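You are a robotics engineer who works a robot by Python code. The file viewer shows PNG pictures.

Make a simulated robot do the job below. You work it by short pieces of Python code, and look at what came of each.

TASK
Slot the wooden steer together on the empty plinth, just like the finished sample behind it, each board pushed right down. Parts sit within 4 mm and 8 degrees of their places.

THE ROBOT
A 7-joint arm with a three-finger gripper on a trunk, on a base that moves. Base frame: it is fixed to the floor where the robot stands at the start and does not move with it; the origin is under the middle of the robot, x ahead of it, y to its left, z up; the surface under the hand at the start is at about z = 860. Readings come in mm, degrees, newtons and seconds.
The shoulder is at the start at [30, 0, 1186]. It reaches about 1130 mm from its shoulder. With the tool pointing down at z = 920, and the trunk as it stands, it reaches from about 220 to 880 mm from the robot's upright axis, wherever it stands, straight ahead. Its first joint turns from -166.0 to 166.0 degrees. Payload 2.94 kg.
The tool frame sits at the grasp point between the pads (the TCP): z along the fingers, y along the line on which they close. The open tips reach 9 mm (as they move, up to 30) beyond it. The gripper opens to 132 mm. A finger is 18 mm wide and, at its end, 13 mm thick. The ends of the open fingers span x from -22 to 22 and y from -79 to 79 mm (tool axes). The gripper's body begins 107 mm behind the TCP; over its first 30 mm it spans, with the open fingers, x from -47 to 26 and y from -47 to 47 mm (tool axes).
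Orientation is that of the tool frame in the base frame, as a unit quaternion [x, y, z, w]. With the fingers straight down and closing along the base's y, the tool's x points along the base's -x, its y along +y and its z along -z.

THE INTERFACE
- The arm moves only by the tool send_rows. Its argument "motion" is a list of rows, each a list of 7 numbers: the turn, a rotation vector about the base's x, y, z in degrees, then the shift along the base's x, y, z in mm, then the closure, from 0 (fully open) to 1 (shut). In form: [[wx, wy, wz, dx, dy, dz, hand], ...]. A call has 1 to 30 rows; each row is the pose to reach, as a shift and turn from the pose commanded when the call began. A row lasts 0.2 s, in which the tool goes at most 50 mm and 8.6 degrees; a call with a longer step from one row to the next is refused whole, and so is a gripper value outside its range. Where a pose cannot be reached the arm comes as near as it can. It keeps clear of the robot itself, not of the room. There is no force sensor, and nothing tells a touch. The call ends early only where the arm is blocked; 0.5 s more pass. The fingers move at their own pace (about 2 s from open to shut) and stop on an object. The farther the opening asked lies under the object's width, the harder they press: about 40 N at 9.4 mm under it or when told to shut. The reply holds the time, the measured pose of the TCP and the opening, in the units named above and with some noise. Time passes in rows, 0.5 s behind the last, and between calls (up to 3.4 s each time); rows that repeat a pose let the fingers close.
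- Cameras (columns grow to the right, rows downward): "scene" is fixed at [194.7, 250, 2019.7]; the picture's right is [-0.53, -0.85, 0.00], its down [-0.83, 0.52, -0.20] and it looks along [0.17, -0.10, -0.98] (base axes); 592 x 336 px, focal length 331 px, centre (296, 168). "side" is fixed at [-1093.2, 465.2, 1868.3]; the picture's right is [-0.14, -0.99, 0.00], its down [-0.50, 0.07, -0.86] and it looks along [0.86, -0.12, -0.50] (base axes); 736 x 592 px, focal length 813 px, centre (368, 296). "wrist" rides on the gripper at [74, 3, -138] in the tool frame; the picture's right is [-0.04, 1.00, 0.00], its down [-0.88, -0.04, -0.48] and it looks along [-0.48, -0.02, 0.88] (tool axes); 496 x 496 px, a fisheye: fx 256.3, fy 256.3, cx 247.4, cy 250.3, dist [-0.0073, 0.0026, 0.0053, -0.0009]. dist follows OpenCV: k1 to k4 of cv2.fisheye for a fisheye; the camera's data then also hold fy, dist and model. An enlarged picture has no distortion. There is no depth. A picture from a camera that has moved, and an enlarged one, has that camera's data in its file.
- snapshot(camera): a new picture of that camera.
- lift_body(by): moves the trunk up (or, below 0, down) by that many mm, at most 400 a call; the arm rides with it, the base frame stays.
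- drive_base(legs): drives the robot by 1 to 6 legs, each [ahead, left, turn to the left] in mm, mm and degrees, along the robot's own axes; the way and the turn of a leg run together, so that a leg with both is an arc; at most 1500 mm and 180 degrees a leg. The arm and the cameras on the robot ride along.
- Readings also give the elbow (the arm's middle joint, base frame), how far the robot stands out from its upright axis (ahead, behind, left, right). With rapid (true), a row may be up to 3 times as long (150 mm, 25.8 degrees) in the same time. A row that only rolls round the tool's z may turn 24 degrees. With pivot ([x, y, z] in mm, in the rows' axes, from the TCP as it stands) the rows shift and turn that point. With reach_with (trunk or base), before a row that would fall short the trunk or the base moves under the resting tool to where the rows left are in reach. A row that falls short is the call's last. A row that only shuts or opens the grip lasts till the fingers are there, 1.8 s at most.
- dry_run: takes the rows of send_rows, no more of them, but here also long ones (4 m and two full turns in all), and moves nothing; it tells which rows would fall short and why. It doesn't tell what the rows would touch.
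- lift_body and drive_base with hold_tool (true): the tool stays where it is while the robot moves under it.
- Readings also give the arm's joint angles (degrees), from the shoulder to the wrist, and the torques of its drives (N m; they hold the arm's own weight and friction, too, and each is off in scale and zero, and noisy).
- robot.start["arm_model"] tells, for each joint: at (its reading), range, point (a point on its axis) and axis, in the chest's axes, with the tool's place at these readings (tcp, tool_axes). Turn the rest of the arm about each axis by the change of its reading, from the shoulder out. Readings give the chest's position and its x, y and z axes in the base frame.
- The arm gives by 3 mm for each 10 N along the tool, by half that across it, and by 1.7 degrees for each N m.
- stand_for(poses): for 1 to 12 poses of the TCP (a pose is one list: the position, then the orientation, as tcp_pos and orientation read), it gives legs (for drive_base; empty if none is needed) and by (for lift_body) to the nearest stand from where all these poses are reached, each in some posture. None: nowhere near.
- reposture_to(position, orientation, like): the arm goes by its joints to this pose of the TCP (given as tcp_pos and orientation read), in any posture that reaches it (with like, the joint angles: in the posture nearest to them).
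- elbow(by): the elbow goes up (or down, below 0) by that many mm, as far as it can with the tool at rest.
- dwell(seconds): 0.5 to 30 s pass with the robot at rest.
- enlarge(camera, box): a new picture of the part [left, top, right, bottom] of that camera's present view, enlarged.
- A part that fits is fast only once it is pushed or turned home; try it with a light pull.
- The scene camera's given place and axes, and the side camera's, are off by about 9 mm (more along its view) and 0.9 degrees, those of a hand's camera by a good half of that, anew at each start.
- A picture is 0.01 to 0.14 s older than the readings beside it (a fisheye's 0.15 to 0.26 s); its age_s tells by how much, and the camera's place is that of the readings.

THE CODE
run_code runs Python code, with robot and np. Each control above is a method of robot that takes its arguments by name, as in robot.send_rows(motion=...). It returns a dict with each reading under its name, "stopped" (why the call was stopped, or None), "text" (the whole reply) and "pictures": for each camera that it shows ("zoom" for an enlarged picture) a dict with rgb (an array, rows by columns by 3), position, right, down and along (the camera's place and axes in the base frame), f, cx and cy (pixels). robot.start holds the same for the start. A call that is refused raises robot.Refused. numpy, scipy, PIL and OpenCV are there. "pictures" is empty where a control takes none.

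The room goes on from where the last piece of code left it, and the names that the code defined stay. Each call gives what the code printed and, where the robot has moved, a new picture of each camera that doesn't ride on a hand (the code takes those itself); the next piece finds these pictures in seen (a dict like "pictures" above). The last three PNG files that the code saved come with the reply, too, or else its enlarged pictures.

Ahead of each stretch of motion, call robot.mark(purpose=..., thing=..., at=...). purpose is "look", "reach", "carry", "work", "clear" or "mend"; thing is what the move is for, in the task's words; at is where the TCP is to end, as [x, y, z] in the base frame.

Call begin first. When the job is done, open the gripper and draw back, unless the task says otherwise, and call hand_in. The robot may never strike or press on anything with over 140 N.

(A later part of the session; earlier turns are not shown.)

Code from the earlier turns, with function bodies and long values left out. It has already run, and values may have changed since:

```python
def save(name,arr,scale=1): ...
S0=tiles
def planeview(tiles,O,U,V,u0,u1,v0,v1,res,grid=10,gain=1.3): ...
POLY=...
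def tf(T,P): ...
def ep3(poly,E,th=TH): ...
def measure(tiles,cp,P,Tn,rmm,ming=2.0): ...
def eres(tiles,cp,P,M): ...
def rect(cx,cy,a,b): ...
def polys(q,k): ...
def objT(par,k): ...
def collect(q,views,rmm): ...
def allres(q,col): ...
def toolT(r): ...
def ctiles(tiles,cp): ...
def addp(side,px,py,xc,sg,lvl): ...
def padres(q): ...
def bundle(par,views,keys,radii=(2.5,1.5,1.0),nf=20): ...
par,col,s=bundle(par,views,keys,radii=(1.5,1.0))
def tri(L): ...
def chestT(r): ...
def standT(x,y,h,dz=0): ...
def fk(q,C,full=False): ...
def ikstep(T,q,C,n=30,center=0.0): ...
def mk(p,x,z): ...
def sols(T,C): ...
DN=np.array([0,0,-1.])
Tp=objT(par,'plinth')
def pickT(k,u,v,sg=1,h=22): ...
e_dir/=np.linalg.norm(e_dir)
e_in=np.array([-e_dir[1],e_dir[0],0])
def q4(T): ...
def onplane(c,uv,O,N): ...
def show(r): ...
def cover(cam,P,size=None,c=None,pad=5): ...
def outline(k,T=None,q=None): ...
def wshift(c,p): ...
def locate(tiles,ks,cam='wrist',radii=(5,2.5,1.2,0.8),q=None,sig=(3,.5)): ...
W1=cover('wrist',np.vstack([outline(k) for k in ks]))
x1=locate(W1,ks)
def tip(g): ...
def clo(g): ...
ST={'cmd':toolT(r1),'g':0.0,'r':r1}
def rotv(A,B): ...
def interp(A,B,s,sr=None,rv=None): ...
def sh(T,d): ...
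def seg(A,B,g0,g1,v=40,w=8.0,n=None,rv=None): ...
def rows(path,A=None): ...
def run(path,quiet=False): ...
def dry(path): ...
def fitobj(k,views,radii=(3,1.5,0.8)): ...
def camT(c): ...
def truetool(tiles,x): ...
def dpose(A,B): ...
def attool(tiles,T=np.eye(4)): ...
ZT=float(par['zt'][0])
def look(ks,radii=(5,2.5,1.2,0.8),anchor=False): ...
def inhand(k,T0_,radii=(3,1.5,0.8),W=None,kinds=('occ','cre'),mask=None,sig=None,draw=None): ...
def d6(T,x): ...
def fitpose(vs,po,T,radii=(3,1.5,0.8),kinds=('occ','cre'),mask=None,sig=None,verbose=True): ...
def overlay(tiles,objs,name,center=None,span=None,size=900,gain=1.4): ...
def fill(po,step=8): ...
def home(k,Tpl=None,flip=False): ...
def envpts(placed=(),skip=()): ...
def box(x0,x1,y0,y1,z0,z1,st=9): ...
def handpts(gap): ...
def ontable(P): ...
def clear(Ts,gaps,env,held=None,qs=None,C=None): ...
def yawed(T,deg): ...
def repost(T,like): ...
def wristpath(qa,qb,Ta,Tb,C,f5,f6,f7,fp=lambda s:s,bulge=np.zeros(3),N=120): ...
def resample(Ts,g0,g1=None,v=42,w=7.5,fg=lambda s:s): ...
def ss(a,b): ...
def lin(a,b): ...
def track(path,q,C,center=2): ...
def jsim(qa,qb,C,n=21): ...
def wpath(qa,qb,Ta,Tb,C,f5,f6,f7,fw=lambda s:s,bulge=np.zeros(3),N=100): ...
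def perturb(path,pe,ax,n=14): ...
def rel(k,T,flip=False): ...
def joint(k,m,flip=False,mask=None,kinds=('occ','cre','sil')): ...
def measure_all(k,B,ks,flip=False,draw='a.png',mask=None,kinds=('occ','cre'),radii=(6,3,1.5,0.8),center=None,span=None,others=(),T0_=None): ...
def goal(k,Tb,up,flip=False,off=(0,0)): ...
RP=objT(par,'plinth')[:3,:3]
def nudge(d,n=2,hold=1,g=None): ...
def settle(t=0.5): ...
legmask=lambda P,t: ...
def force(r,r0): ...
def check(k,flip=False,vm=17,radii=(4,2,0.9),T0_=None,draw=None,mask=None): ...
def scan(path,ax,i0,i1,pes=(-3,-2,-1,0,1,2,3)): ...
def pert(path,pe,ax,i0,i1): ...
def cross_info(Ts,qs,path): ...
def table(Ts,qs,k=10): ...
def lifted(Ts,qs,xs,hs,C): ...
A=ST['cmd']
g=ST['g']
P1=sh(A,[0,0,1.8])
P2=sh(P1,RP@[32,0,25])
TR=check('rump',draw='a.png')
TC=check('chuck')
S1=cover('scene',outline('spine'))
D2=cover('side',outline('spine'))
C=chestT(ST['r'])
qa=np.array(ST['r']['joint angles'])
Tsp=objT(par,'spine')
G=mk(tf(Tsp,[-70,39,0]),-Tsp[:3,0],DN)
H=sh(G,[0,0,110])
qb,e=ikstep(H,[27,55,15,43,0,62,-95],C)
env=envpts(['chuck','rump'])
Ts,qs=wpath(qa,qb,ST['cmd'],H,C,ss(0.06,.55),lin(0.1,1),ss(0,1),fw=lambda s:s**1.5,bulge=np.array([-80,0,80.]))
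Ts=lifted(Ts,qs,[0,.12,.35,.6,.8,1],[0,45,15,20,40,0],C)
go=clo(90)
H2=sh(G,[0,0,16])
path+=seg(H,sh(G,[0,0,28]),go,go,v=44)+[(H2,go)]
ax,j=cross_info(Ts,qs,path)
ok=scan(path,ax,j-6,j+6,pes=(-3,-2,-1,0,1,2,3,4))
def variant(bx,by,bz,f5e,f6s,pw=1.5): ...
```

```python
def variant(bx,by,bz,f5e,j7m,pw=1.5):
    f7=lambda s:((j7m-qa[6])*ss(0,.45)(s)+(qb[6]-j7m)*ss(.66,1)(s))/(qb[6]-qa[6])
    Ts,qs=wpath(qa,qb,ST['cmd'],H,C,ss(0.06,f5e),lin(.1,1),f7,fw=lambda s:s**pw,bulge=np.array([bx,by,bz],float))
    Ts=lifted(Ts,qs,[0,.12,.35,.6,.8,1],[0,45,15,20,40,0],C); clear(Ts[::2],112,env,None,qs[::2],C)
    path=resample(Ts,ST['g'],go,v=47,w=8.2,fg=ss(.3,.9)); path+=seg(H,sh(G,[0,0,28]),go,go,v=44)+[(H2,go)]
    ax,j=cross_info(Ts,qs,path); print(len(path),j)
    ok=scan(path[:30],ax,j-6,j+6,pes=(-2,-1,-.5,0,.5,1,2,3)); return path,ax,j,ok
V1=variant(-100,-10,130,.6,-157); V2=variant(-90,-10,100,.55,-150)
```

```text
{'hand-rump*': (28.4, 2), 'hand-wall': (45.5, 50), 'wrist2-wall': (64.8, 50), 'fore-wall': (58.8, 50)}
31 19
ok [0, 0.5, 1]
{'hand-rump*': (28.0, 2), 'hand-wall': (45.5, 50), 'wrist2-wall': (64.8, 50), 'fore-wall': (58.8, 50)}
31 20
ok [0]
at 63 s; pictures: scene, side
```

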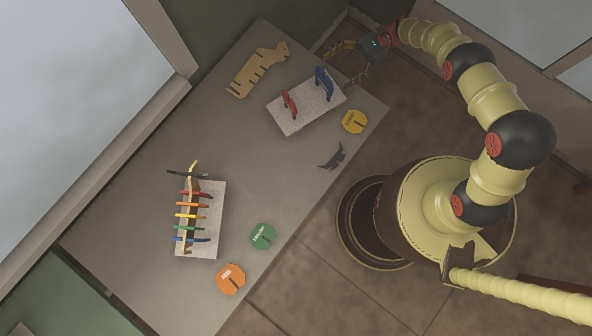

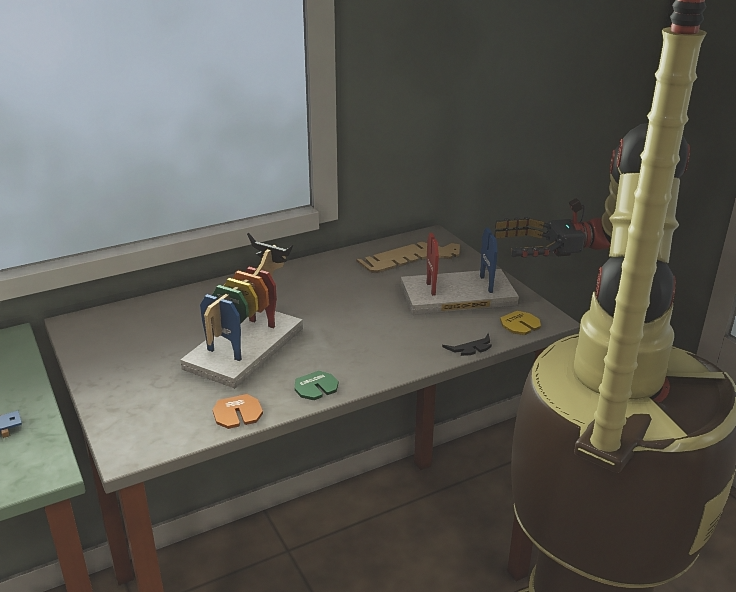

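```python
path,ax,j,ok=V1
robot.mark(purpose='reach',thing='spine board',at=list(map(float,G[:3,3])))
r=run(pert(path[:30],0.5,ax,j-6,j+6))
if np.linalg.norm(np.array(r['tcp_pos'])-ST['cmd'][:3,3])<15:
    settle(); W,T=look(['spine'],radii=(8,4,2,1,.8))
save('a.png',robot.snapshot(camera='wrist')['pictures']['wrist']['rgb'],1.6)
```

```text
stopped: None | t 69.5 tcp [790.0, 94.2, 915.2] q [0.836, -0.549, 0.0, -0.001] gap 89.7 
   joints [25.1, 53.9, 28.7, 29.2, 0.1, 67.7, -95.1] tau [1.13, -32.07, -18.55, -9.95, -0.06, 0.31, -0.02] base [-5.4, -188.2, 43.5] chest [4.2, -181.7, 1184.3]
   err [-0.68  2.74  1.03] rot [ 0.1  -0.06  0.48]
stopped: None | t 70.0 tcp [790.5, 94.2, 915.0] q [0.836, -0.549, 0.0, -0.001] gap 89.7 
   joints [25.1, 53.9, 28.7, 29.2, 0.1, 67.7, -95.1] tau [0.48, -32.57, -18.3, -9.45, -0.13, 0.16, 0.02] base [-5.4, -188.2, 43.5] chest [4.7, -181.6, 1184.3]
locate [ 3.23 -2.47 11.46  0.22  0.11  0.46] n 233 med 0.112 world shift [-0.06 -1.22 -0.56] turn [-0.02  0.25 -0.04]
true [791.24  93.59 914.38] true-cmd [ 0.56  2.13  0.2  -0.03  0.18  0.49]
at 70 s; pictures: scene, side, a.png
```

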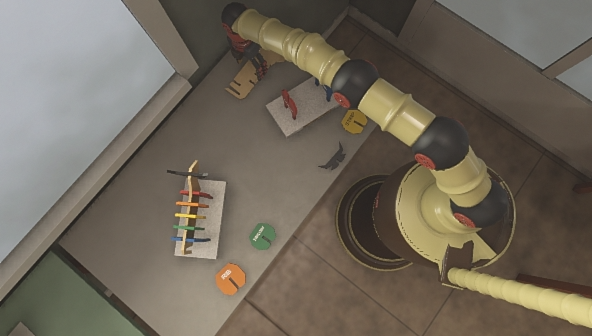

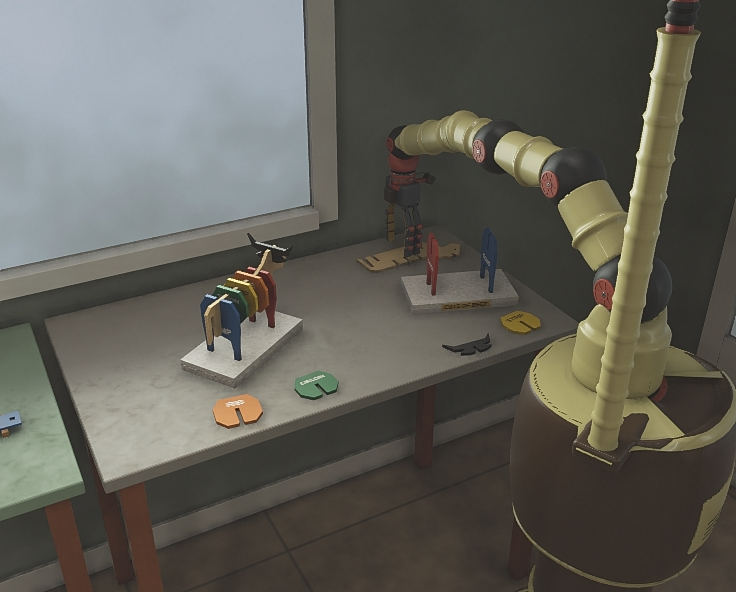

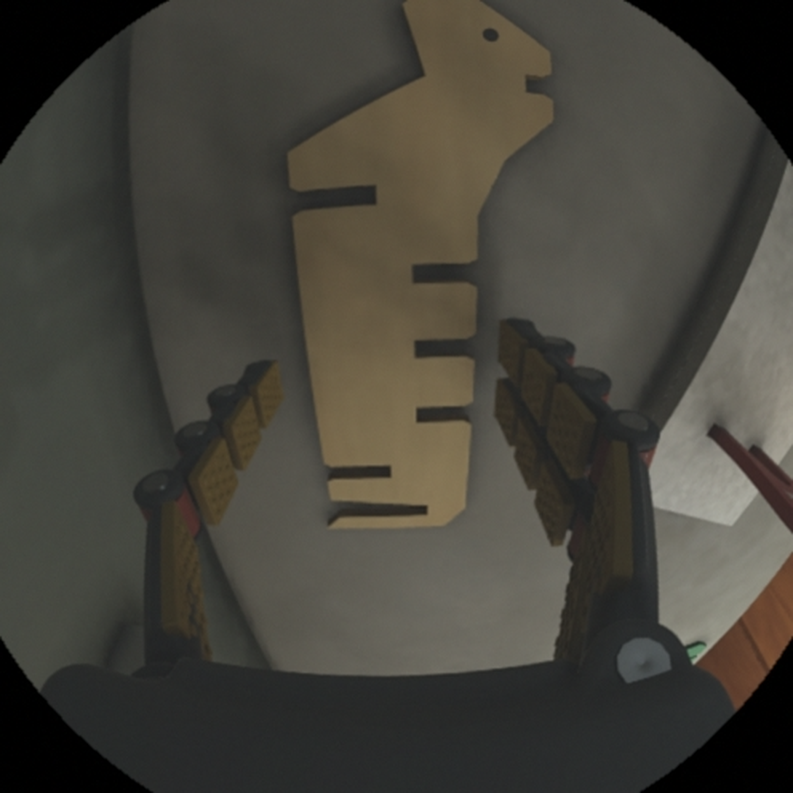

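```python
ST['cmd']=T.copy(); g=ST['g']; gc=clo(77.8-11); Gm=sh(G,[0,0,11])
r=run([(Gm,g)]+seg(Gm,G,g,g,n=2)+[(G,g),(G,gc),(G,gc)])
BH,W=inhand('spine',np.linalg.inv(G)@objT(par,'spine'),draw='a.png'); print(BH,tip(r['finger_gap']))
C=chestT(ST['r']); g=ST['g']
L1=sh(ST['cmd'],[-2,-1,25]); L2=sh(ST['cmd'],[-35,-12,150])
qa,e=ikstep(L2,ST['r']['joint angles'],C); qa[4]=0
PRE=sh(home('spine')@np.linalg.inv(BH),[0,0,82+30]); qb,e=ikstep(PRE,[14,0,70,100,-150,89,-90],C,center=5); print(qa,qb,e,PRE[:3,3])
Ts,qs=wpath(qa,qb,L2,PRE,C,ss(0.05,1),lambda s:ss(.5,1)(s)-1.6*np.sin(np.pi*s),lin(0,1),fw=lambda s:s,bulge=np.array([0,60,60.]))
Ts=lifted(Ts,qs,[0,.2,.4,.6,.8,1],[0,50,60,50,30,0],C)
table(Ts,qs); clear(Ts[::2],78,env,('spine',BH),qs[::2],C)
path=[(L1,g)]+seg(L1,L2,g,g,v=47)+resample(Ts,g,v=46,w=8); print(len(path)); clear([p[0] for p in path[:5]],78,env,('spine',BH))
```

```text
stopped: None | t 72.0 tcp [791.3, 91.0, 887.4] q [0.834, -0.552, 0.003, 0.0] gap 78.1 
   joints [25.2, 55.9, 28.9, 28.9, -0.2, 65.7, -94.5] tau [1.41, -31.5, -17.18, -9.23, -0.02, -0.43, -0.18] base [-5.4, -188.2, 43.5] chest [4.0, -181.8, 1184.3]
   err [ 0.62 -0.46  1.23] rot [-0.19 -0.29  0.07]
fit d [ 0.5   0.21 -1.07 -0.02 -0.24  0.11] sd [0.06 0.04 0.06 0.12 0.05 0.03] [(363, 0.11)]
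[[ -1.     0.     0.   -70.6 ]
 [  0.     1.     0.   -38.63]
 [ -0.     0.    -1.    24.35]
 [  0.     0.     0.     1.  ]] 27.32395138837473
[ 25.14  39.08  31.89  36.74   0.    72.12 -94.53] [  13.96  -10.86   69.23  109.43 -151.24   79.47  -95.71] 0.010296998194656742 [ 550.    -10.72 1091.39]
[[  25.   39.   32.   37.    0.   72.  -95.  756.   79. 1036.]
 [  23.   31.   36.   47.   -1.   68.  -95.  701.   80. 1065.]
 [  21.   23.   39.   56.  -10.   65.  -95.  663.   50. 1083.]
 [  20.   16.   43.   63.  -26.   63.  -95.  645.   -1. 1099.]
 [  18.   10.   47.   70.  -46.   61.  -95.  645.  -52. 1129.]
 [  16.    4.   51.   77.  -70.   60.  -95.  658.  -83. 1165.]
 [  15.   -1.   54.   84.  -93.   62.  -95.  668.  -83. 1199.]
 [  14.   -6.   58.   91. -116.   65.  -95.  663.  -57. 1217.]
 [  14.   -9.   62.   98. -134.   70.  -95.  638.  -22. 1205.]
 [  14.  -11.   65.  104. -147.   75.  -96.  597.   -0. 1162.]
 [  14.  -11.   69.  109. -151.   79.  -96.  550.  -11. 1091.]]
{'hand-chuck*': (34.9, 8), 'hand-rump*': (58.5, 50), 'held-chuck*': (2.1, 17), 'held-rump*': (26.7, 50)}
27
{'hand-chuck*': (57.3, 4), 'hand-table': (25.3, 0), 'hand-wall': (64.7, 0), 'wrist2-wall': (67.0, 0), 'held-chuck*': (65.4, 4), 'held-table': (23.3, 0)}
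at 72 s; pictures: scene, side, a.png
```

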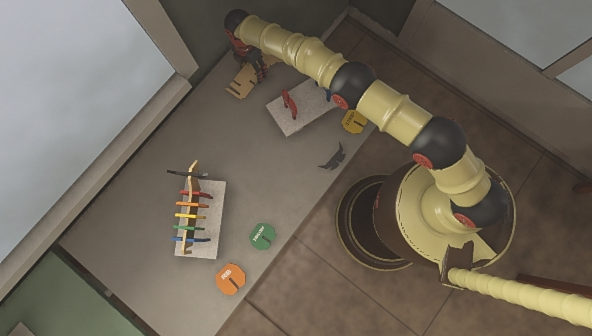

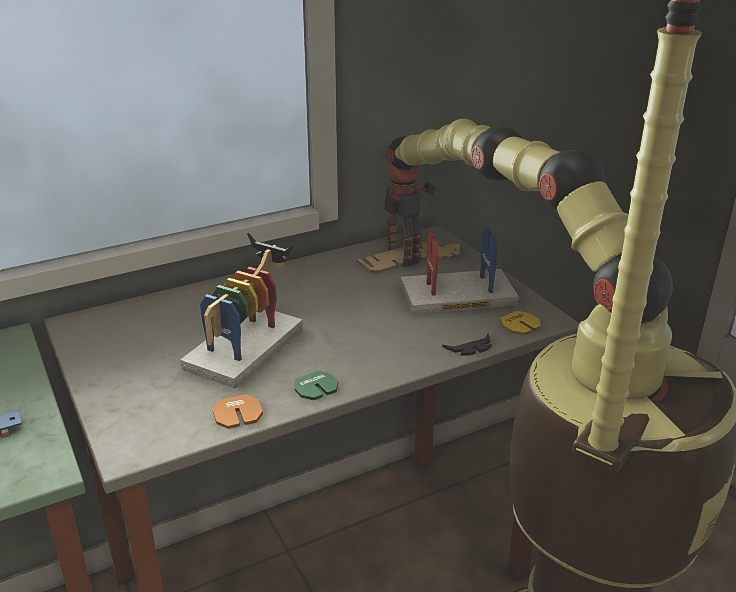

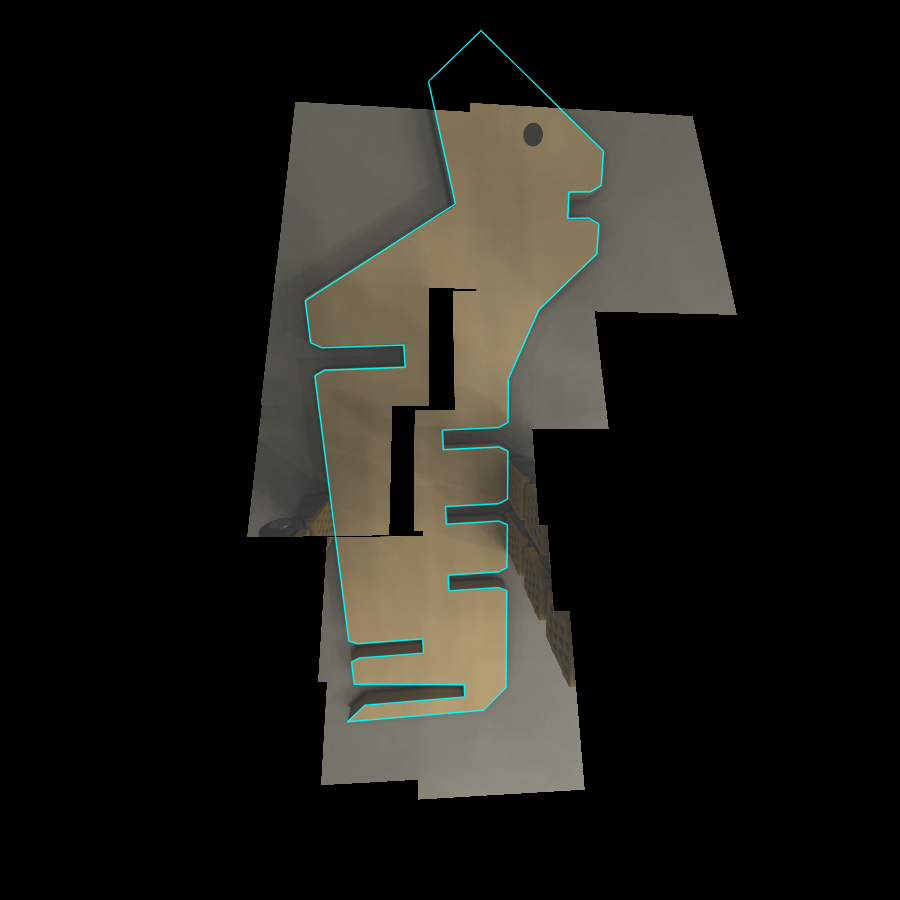

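```python
PRE=sh(home('spine')@np.linalg.inv(BH),[0,0,82+22]); qb,e=ikstep(PRE,qb,C)
Ts,qs=wpath(qa,qb,L2,PRE,C,ss(0.05,.97),lambda s:ss(.5,1)(s)-1.6*np.sin(np.pi*s),lin(0,1),fw=lambda s:s**1.15,bulge=np.array([0,50,60.]))
Ts=lifted(Ts,qs,[0,.15,.35,.6,.8,1],[0,80,110,45,0,0],C)
table(Ts,qs); clear(Ts[::2],78,env,('spine',BH),qs[::2],C)
path=[(L1,g)]+seg(L1,L2,g,g,v=47)+resample(Ts,g,v=44,w=7.5); print(len(path))
full=path+[(sh(PRE,[0,0,-110]),g)]
print(robot.dry_run(motion=rows(full[-30:]))['text'])
print(np.round(np.array(track(path,np.array(ST['r']['joint angles']),C))[::3]))
```

```text
[[  25.   39.   32.   37.    0.   72.  -95.  756.   79. 1036.]
 [  24.   32.   36.   43.   -1.   68.  -95.  727.   84. 1101.]
 [  22.   25.   40.   50.  -11.   64.  -95.  700.   53. 1132.]
 [  21.   18.   43.   58.  -27.   62.  -95.  686.   -2. 1160.]
 [  19.   12.   47.   65.  -49.   60.  -95.  686.  -55. 1188.]
 [  18.    6.   51.   73.  -73.   59.  -95.  695.  -85. 1202.]
 [  17.   -0.   55.   81.  -98.   61.  -95.  699.  -81. 1211.]
 [  16.   -5.   59.   88. -120.   64.  -95.  686.  -52. 1205.]
 [  15.   -9.   62.   96. -138.   70.  -95.  652.  -16. 1182.]
 [  15.  -10.   66.  103. -149.   75.  -95.  603.    4. 1145.]
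 [  14.  -10.   70.  109. -151.   80.  -95.  550.  -11. 1083.]]
{'hand-chuck*': (53.2, 49), 'hand-rump*': (57.6, 50), 'held-chuck*': (19.0, 50), 'held-rump*': (19.0, 50)}
29
every row is in reach
[[  25.   55.   27.   31.   -0.   67.  -95.]
 [  25.   40.   28.   41.   -0.   71.  -95.]
 [  22.   25.   30.   52.   -9.   72.  -96.]
 [  20.   16.   33.   62.  -29.   69. -100.]
 [  19.   10.   37.   70.  -49.   65. -103.]
 [  18.    5.   41.   77.  -70.   61. -102.]
 [  17.    0.   47.   84.  -92.   60.  -99.]
 [  16.   -4.   53.   90. -114.   63.  -96.]
 [  15.   -7.   61.   96. -136.   69.  -95.]
 [  14.  -11.   69.  105. -151.   78.  -95.]]
at 72 s; pictures: scene, side
```

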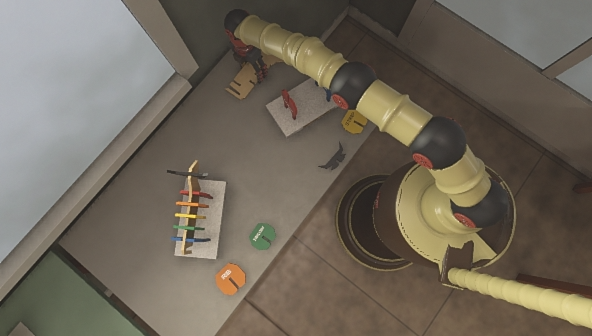

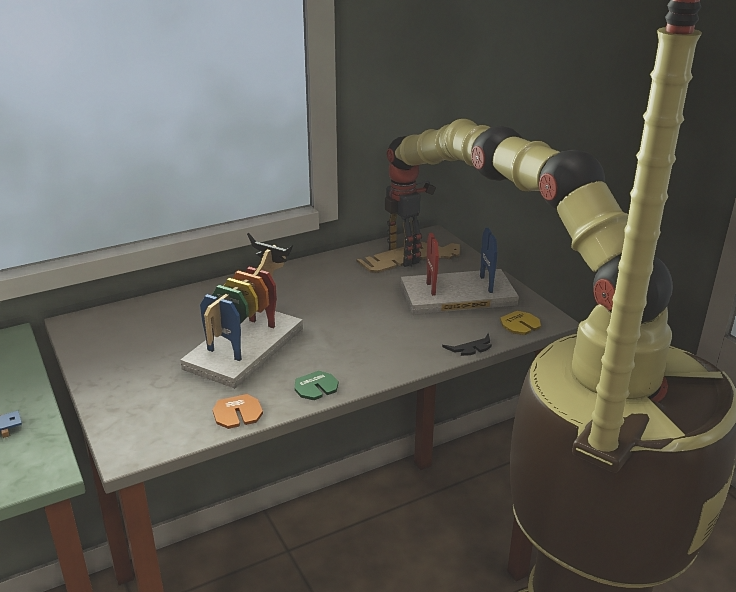

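```python
robot.mark(purpose='carry',thing='spine board',at=list(map(float,(home('spine')@np.linalg.inv(BH))[:3,3])))
r=run(path+[(sh(PRE,[0,0,-13]),g)]); rfree=settle()
save('b.png',robot.snapshot(camera='wrist')['pictures']['wrist']['rgb'],1.6)
oth=[(POLY['rump']*.997,TR),(POLY['chuck']*.997,TC)]
m=measure_all('spine',BH,['plinth'],radii=(8,4,2,1,.8),others=oth,center=tf(Tp,[0,0,130]),span=220)
```

```text
stopped: None | t 79.3 tcp [548.6, -11.4, 1071.5] q [0.496, 0.505, 0.509, 0.49] gap 78.1 
   joints [14.8, -14.9, 77.2, 104.1, -152.2, 77.8, -95.7] tau [0.95, -12.81, -13.93, -5.62, -0.36, 3.71, 0.12] base [-5.4, -188.2, 43.5] chest [-1.2, -181.8, 1182.1]
   err [-1.4  -0.68  1.11] rot [0.46 0.14 0.26]
stopped: None | t 79.8 tcp [548.7, -11.3, 1071.6] q [0.496, 0.505, 0.509, 0.49] gap 78.1 
   joints [14.8, -14.9, 77.2, 104.1, -152.2, 77.8, -95.7] tau [0.36, -12.46, -14.04, -5.51, -0.35, 3.63, 0.1] base [-5.4, -188.2, 43.5] chest [-1.3, -181.7, 1182.1]
locate [ 0.81  0.22  9.47  0.11 -0.08  0.25] n 75 med 0.03 world shift [-2.47 -0.27 -1.93] turn [-0.06  0.04 -0.18]
tool true-cmd [-2.5  -1.67 -0.06  0.37  0.21  0.14]
fit d [-0.1   0.03 -0.22 -0.16 -0.07 -0.01] sd [0.06 0.04 0.06 0.12 0.05 0.03] [(357, 0.1)]
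wrist  rel [ 1.2  -2.56 90.4  -0.37  0.39  0.07]
fit d [ 0.09 -0.55 -0.1   0.47  0.13 -0.01] sd [0.04 0.04 0.03 0.04 0.02 0.02] [(434, 0.23), (506, 0.1)]
fixed  rel [ 1.27 -1.81 89.84  0.1   0.4   0.19]
fit d [ 0.07 -0.22  0.08  0.45  0.08  0.08] sd [0.03 0.03 0.03 0.04 0.02 0.02] [(424, 0.16), (429, 0.29), (502, 0.14)]
joint  rel [ 1.35 -2.08 90.31  0.09  0.3   0.14]
at 80 s; pictures: scene, side, b.png, a.png
```

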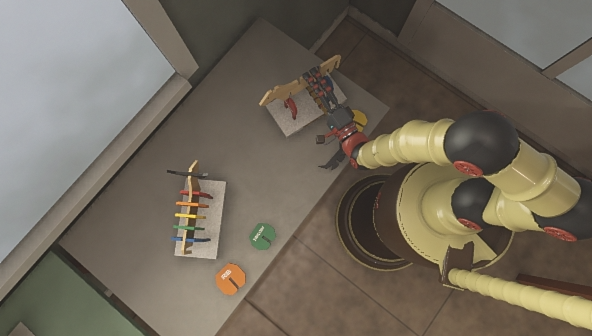

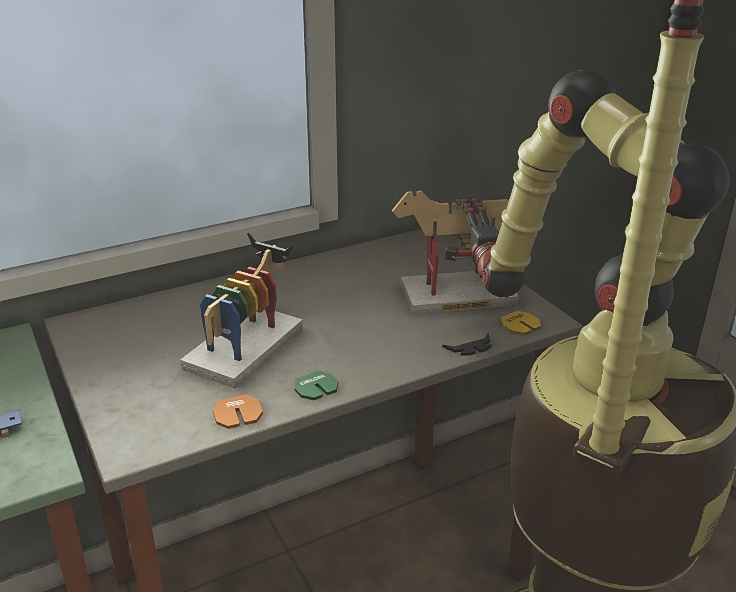

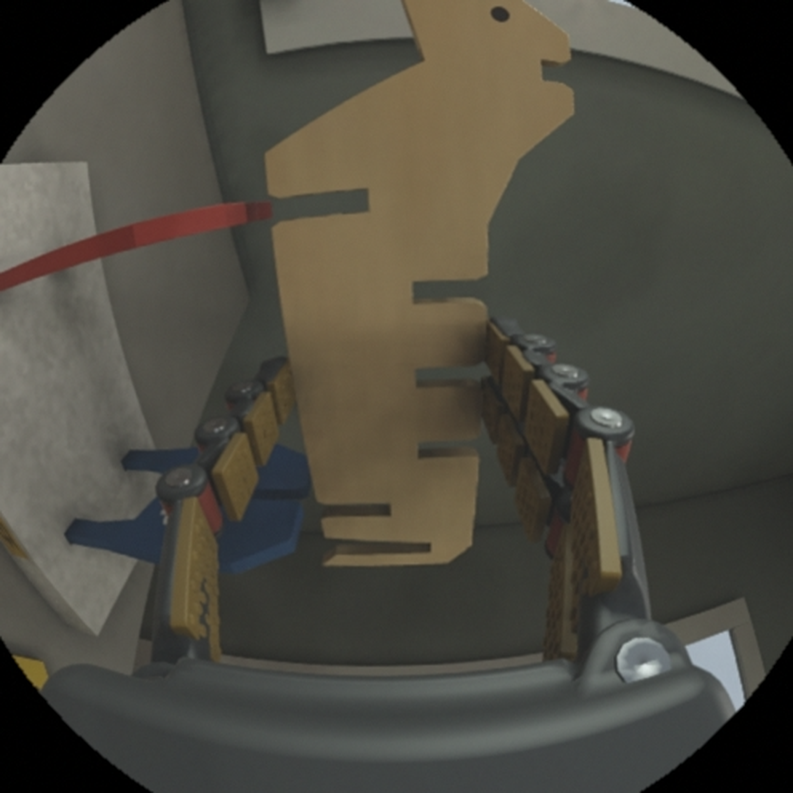

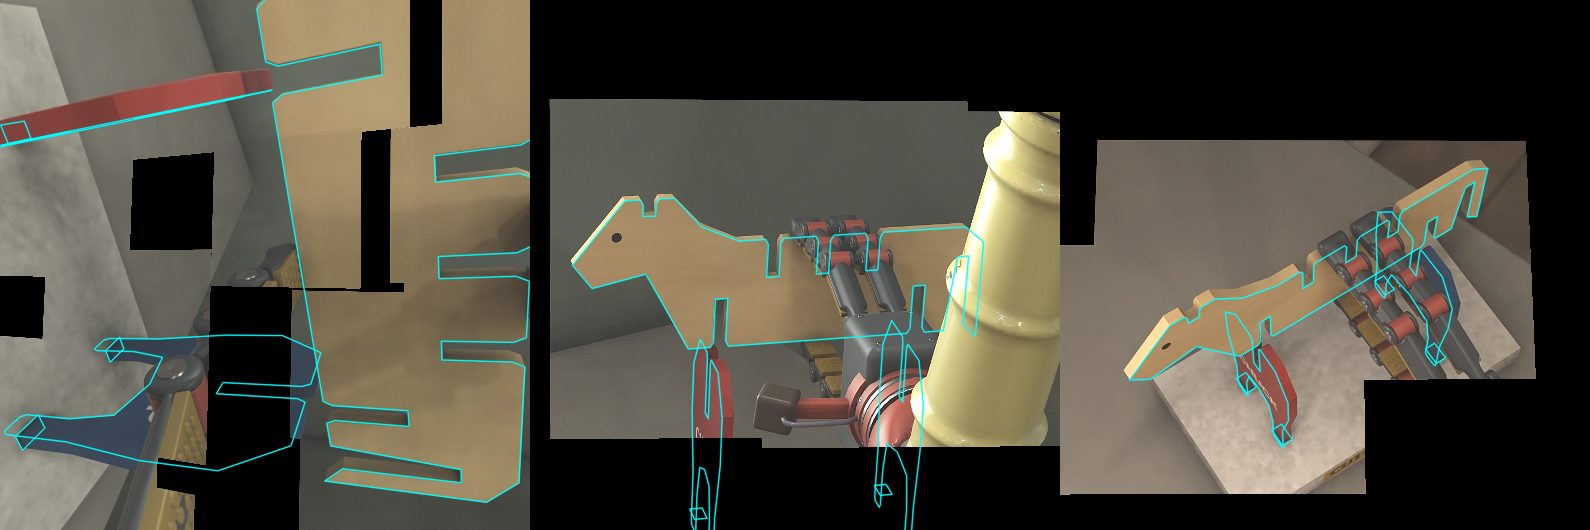

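```python
ST['cmd']=m['T'].copy(); g=ST['g']
A=ST['cmd']; P1=goal('spine',m['Tj'],83,off=(0.5,0.25)); P2=sh(P1,[0,0,-42])
r=run([(P1,g)]+seg(P1,P2,g,g,n=3)); r=settle(); f=force(r,rfree); print('force',f)
m=measure_all('spine',m['B'],['plinth'],radii=(6,3,1.5,.8),others=oth,center=tf(Tp,[0,0,130]),span=220)
```

```text
stopped: None | t 81.3 tcp [553.6, -8.9, 1021.5] q [0.498, 0.506, 0.502, 0.493] gap 78.1 
   joints [14.4, -9.5, 83.5, 95.8, -151.6, 80.7, -94.7] tau [-0.26, -13.67, -14.08, -4.86, -0.22, 3.63, 0.05] base [-5.4, -188.2, 43.5] chest [-1.5, -181.9, 1182.1]
   err [3.56 2.33 0.81] rot [-0.12  0.25 -0.37]
stopped: None | t 81.8 tcp [553.9, -8.6, 1021.0] q [0.498, 0.507, 0.502, 0.493] gap 78.1 
   joints [14.4, -9.5, 83.5, 95.9, -151.6, 80.7, -94.7] tau [0.84, -14.04, -13.88, -4.93, -0.36, 3.67, 0.13] base [-5.4, -188.2, 43.5] chest [-1.1, -181.6, 1182.1]
force [ 1.25  0.05 -0.44]
locate [ 1.98  0.67  9.67  0.   -0.1   0.17] n 78 med 0.022 world shift [-2.5  -0.81 -0.77] turn [-0.12  0.1  -0.29]
tool true-cmd [ 2.05  1.29 -0.35 -0.2   0.24 -0.38]
fit d [-0.05  0.03  0.05 -0.17 -0.04 -0.04] sd [0.06 0.05 0.07 0.19 0.05 0.03] [(288, 0.12)]
wrist  rel [-0.69  0.94 40.86 -0.88 -0.08 -0.5 ]
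fit d [ 0.27 -0.56  0.3   0.69  0.19  0.01] sd [0.04 0.05 0.04 0.04 0.02 0.03] [(367, 0.21), (484, 0.12)]
fixed  rel [-0.41  1.6  40.31 -0.18 -0.09 -0.31]
fit d [ 0.06 -0.23  0.47  0.71  0.19  0.07] sd [0.03 0.03 0.03 0.04 0.02 0.02] [(331, 0.15), (365, 0.27), (486, 0.12)]
joint  rel [-0.56  1.44 40.74 -0.16 -0.15 -0.31]
at 82 s; pictures: scene, side, a.png
```

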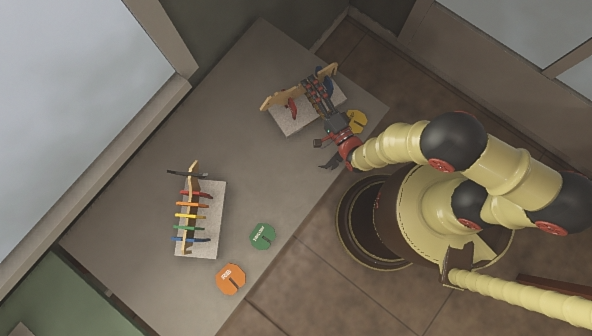

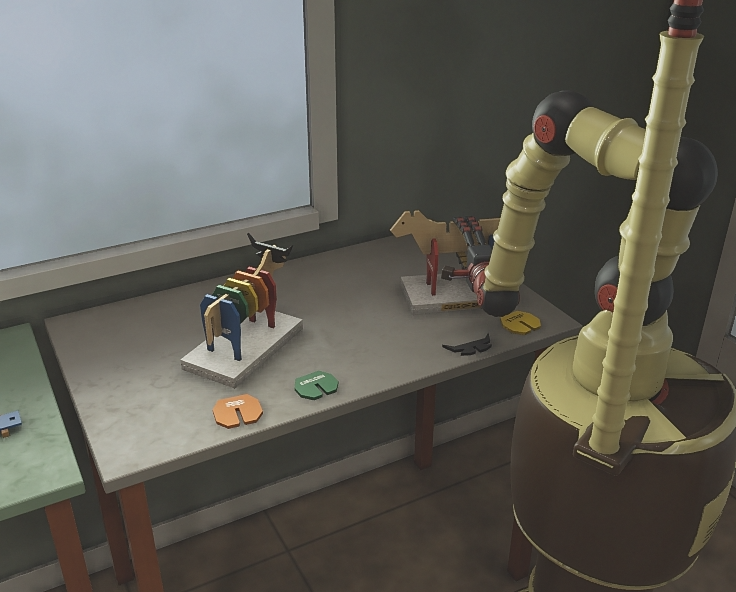

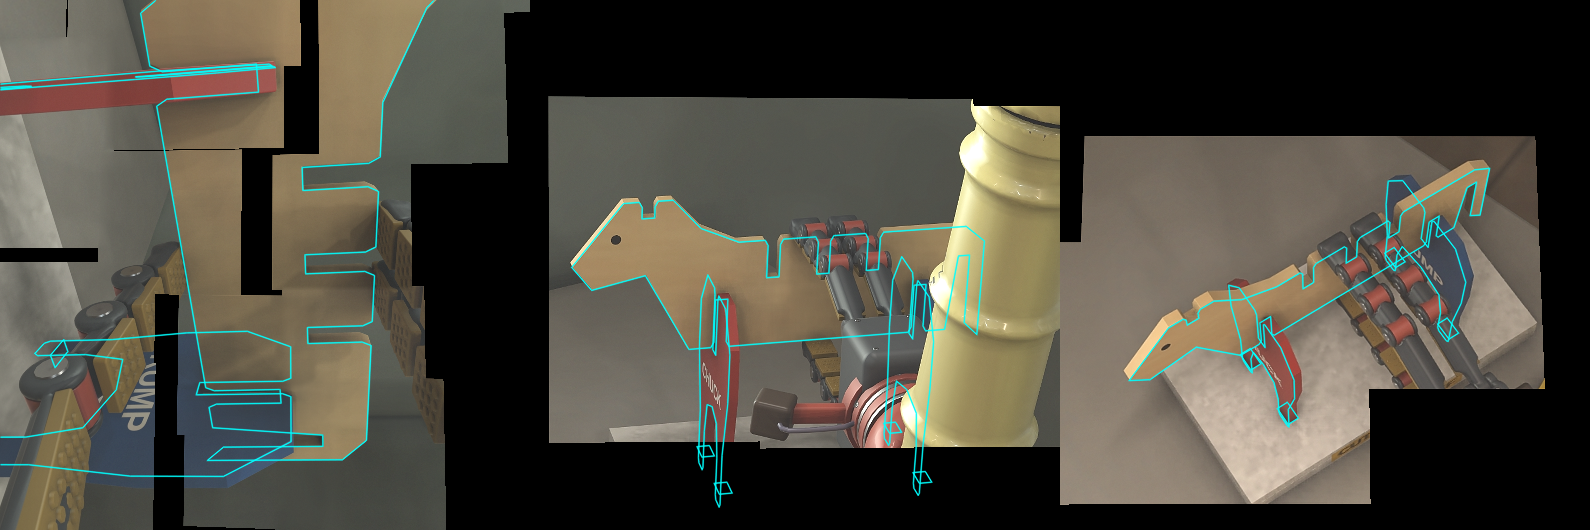

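```python
robot.mark(purpose='work',thing='spine board',at=list(map(float,(home('spine')@np.linalg.inv(m['B']))[:3,3])))
ST['cmd']=m['T'].copy(); A=ST['cmd']; P1=goal('spine',m['Tj'],37,off=(0.5,0.0)); P2=goal('spine',m['Tj'],22,off=(0.5,-0.2)); P3=goal('spine',m['Tj'],-3.5,off=(0.5,-0.4))
r=run([(P1,g)]+seg(P1,P2,g,g,n=2)+[(P2,g)]); f=force(r,rfree); print('force',f)
if np.linalg.norm(f)<7:
    r=run(seg(P2,P3,g,g,n=5)); r=settle(); print('force',force(r,rfree))
m=measure_all('spine',m['B'],['plinth'],radii=(6,3,1.5,.8),others=oth,center=tf(Tp,[0,0,110]),span=220)
```

```text
stopped: None | t 82.9 tcp [550.9, -12.1, 1004.3] q [0.495, 0.506, 0.508, 0.491] gap 78.1 
   joints [14.9, -5.5, 84.5, 93.8, -152.8, 83.4, -92.9] tau [0.51, -14.3, -13.61, -4.24, -0.21, 3.62, 0.01] base [-5.4, -188.2, 43.5] chest [0.1, -182.3, 1186.1]
   err [ 0.92 -0.82  2.59] rot [ 0.22 -0.23  0.33]
force [ 2.17  0.56 -0.36]
stopped: None | t 84.1 tcp [551.7, -10.5, 981.1] q [0.492, 0.505, 0.509, 0.493] gap 78.1 
   joints [15.1, -1.2, 86.4, 89.7, -153.2, 85.8, -92.1] tau [0.92, -10.37, -9.36, -1.92, -0.14, 0.1, 0.15] base [-5.4, -188.2, 43.5] chest [-0.6, -182.9, 1186.1]
   err [1.92 0.79 4.89] rot [ 0.05 -0.64  0.39]
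stopped: None | t 84.6 tcp [551.8, -10.0, 981.1] q [0.491, 0.505, 0.51, 0.493] gap 78.1 
   joints [15.0, -1.1, 86.4, 89.5, -153.1, 85.8, -92.1] tau [0.46, -9.9, -9.24, -2.09, 0.01, 0.05, 0.22] base [-5.4, -188.2, 43.5] chest [-1.0, -183.1, 1186.0]
force [-4.24  0.54 11.7 ]
locate [ 2.76 -0.75 13.29  0.33 -0.84  0.03] n 78 med 0.119 world shift [ 1.39 -1.23 -0.02] turn [0.08 0.81 0.08]
tool true-cmd [ 4.   -0.44  3.31  0.08  0.    0.53]
fit d [ 0.01  0.01  0.04 -0.12  0.04 -0.08] sd [0.07 0.05 0.08 0.23 0.11 0.04] [(230, 0.13)]
wrist  rel [ 0.55  3.64 -0.28 -0.83  0.22  0.38]
fit d [-0.2   0.27  1.14 -2.09 -0.57  0.18] sd [0.06 0.08 0.1  0.09 0.04 0.05] [(234, 0.3), (222, 0.55)]
fixed  rel [ 0.54 -0.38  0.39 -2.92  0.03 -0.18]
fit d [-0.26  0.46  0.76 -1.41 -0.3   0.01] sd [0.04 0.05 0.06 0.1  0.05 0.03] [(250, 0.2), (197, 0.33), (107, 0.41)]
joint  rel [ 0.31  1.08  0.26 -2.24  0.21  0.09]
at 85 s; pictures: scene, side, a.png
```

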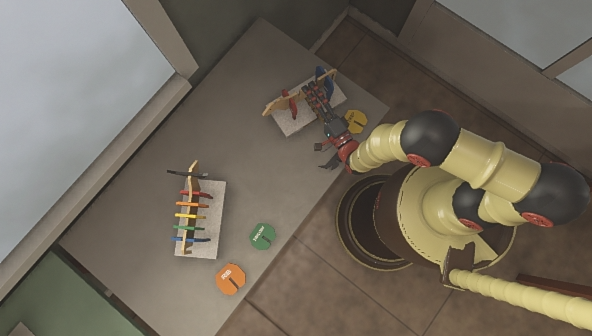

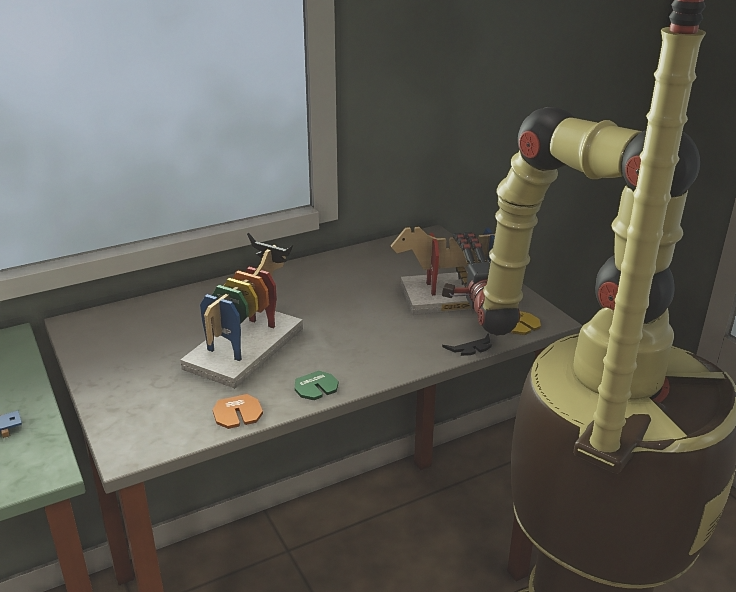

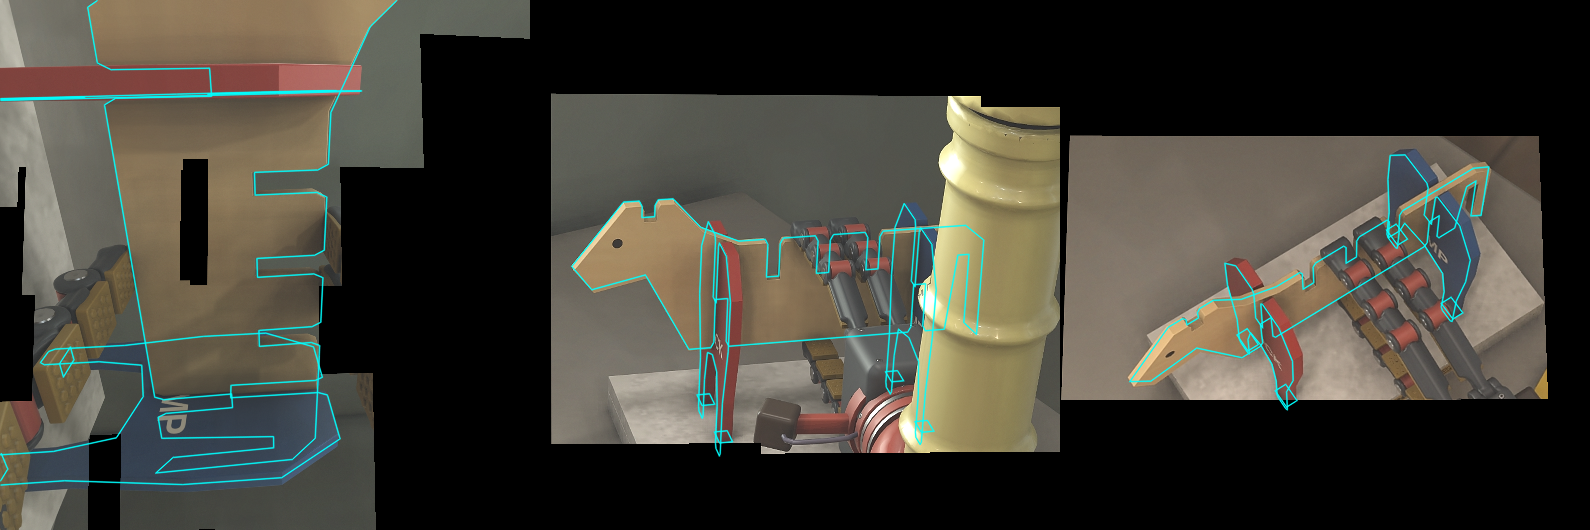

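```python
TS=check('spine',vm=-10,radii=(3,1.5,.9),draw='a.png')
```

```text
spine rel [ 0.77  1.2  -0.16  0.69  0.03  0.29] [(374, 0.22), (477, 0.13)]
at 85 s; pictures: a.png
```

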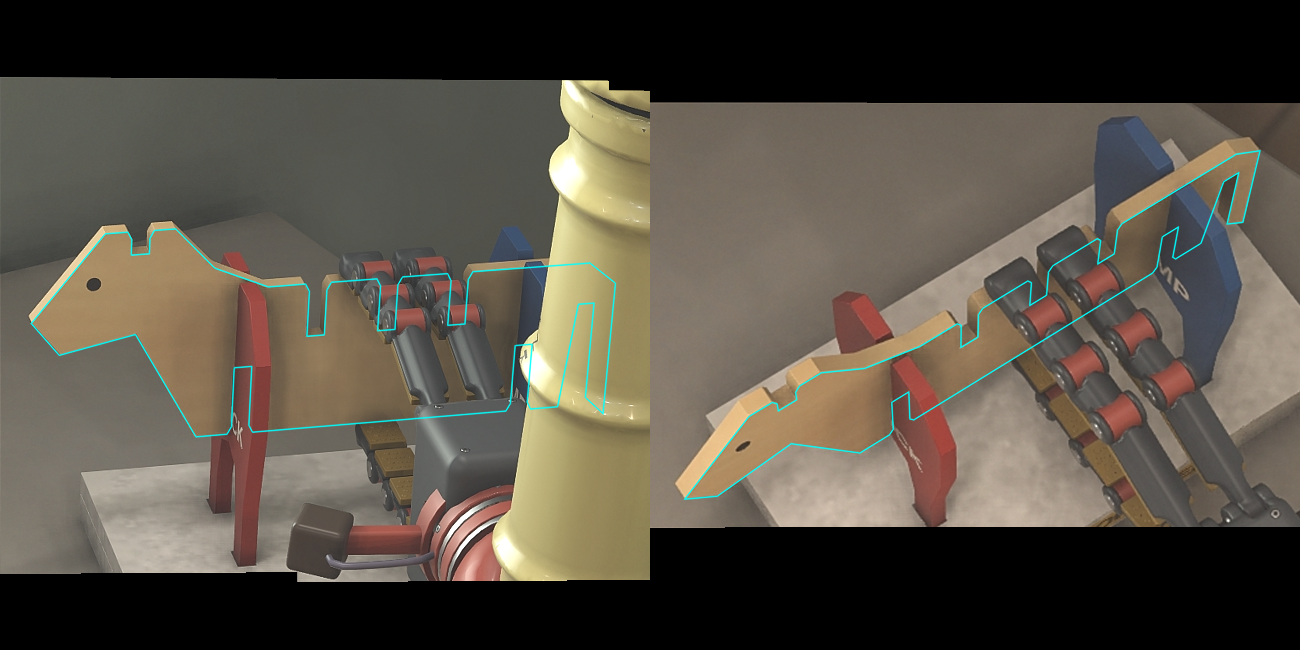

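```python
A=ST['cmd']; g=ST['g']; P1=sh(A,RP@[0,-0.5,3]); P2=sh(P1,RP@[0,-26,0])
p=[(P1,g),(P1,g),(P1,clo(96))]+seg(P1,P2,clo(96),clo(100),n=2)
t=robot.dry_run(motion=rows(p))['text']; print(t)
if t.startswith('every'):
    robot.mark(purpose='clear',thing='spine board',at=list(map(float,P2[:3,3])))
    r=run(p)
TS=check('spine',vm=-10,radii=(3,1.5,.9),draw='a.png')
O=np.array([400.4,-264.1,ZT])
save('b.png',np.hstack([planeview(ctiles(S0,par['scene']),O,e_dir,e_in,-30,170,-30,170,0.3,gain=1.6),planeview(ctiles(W1,x1),O,e_dir,e_in,-30,170,-30,170,0.3,gain=1.6)]))
```

```text
every row is in reach
stopped: None | t 86.8 tcp [524.8, -11.8, 978.5] q [0.494, 0.508, 0.507, 0.491] gap 100.4 
   joints [12.6, -3.3, 87.2, 93.2, -150.7, 87.4, -91.2] tau [0.6, -13.19, -12.19, -3.56, -0.2, 3.41, 0.08] base [-5.4, -188.2, 43.5] chest [-0.1, -182.3, 1186.5]
   err [ 1.51 -0.   -0.71] rot [-0.01 -0.12  0.44]
spine rel [ 0.18  0.76 -0.1   0.1   0.02  0.32] [(370, 0.21), (512, 0.12)]
at 87 s; pictures: scene, side, a.png, b.png
```

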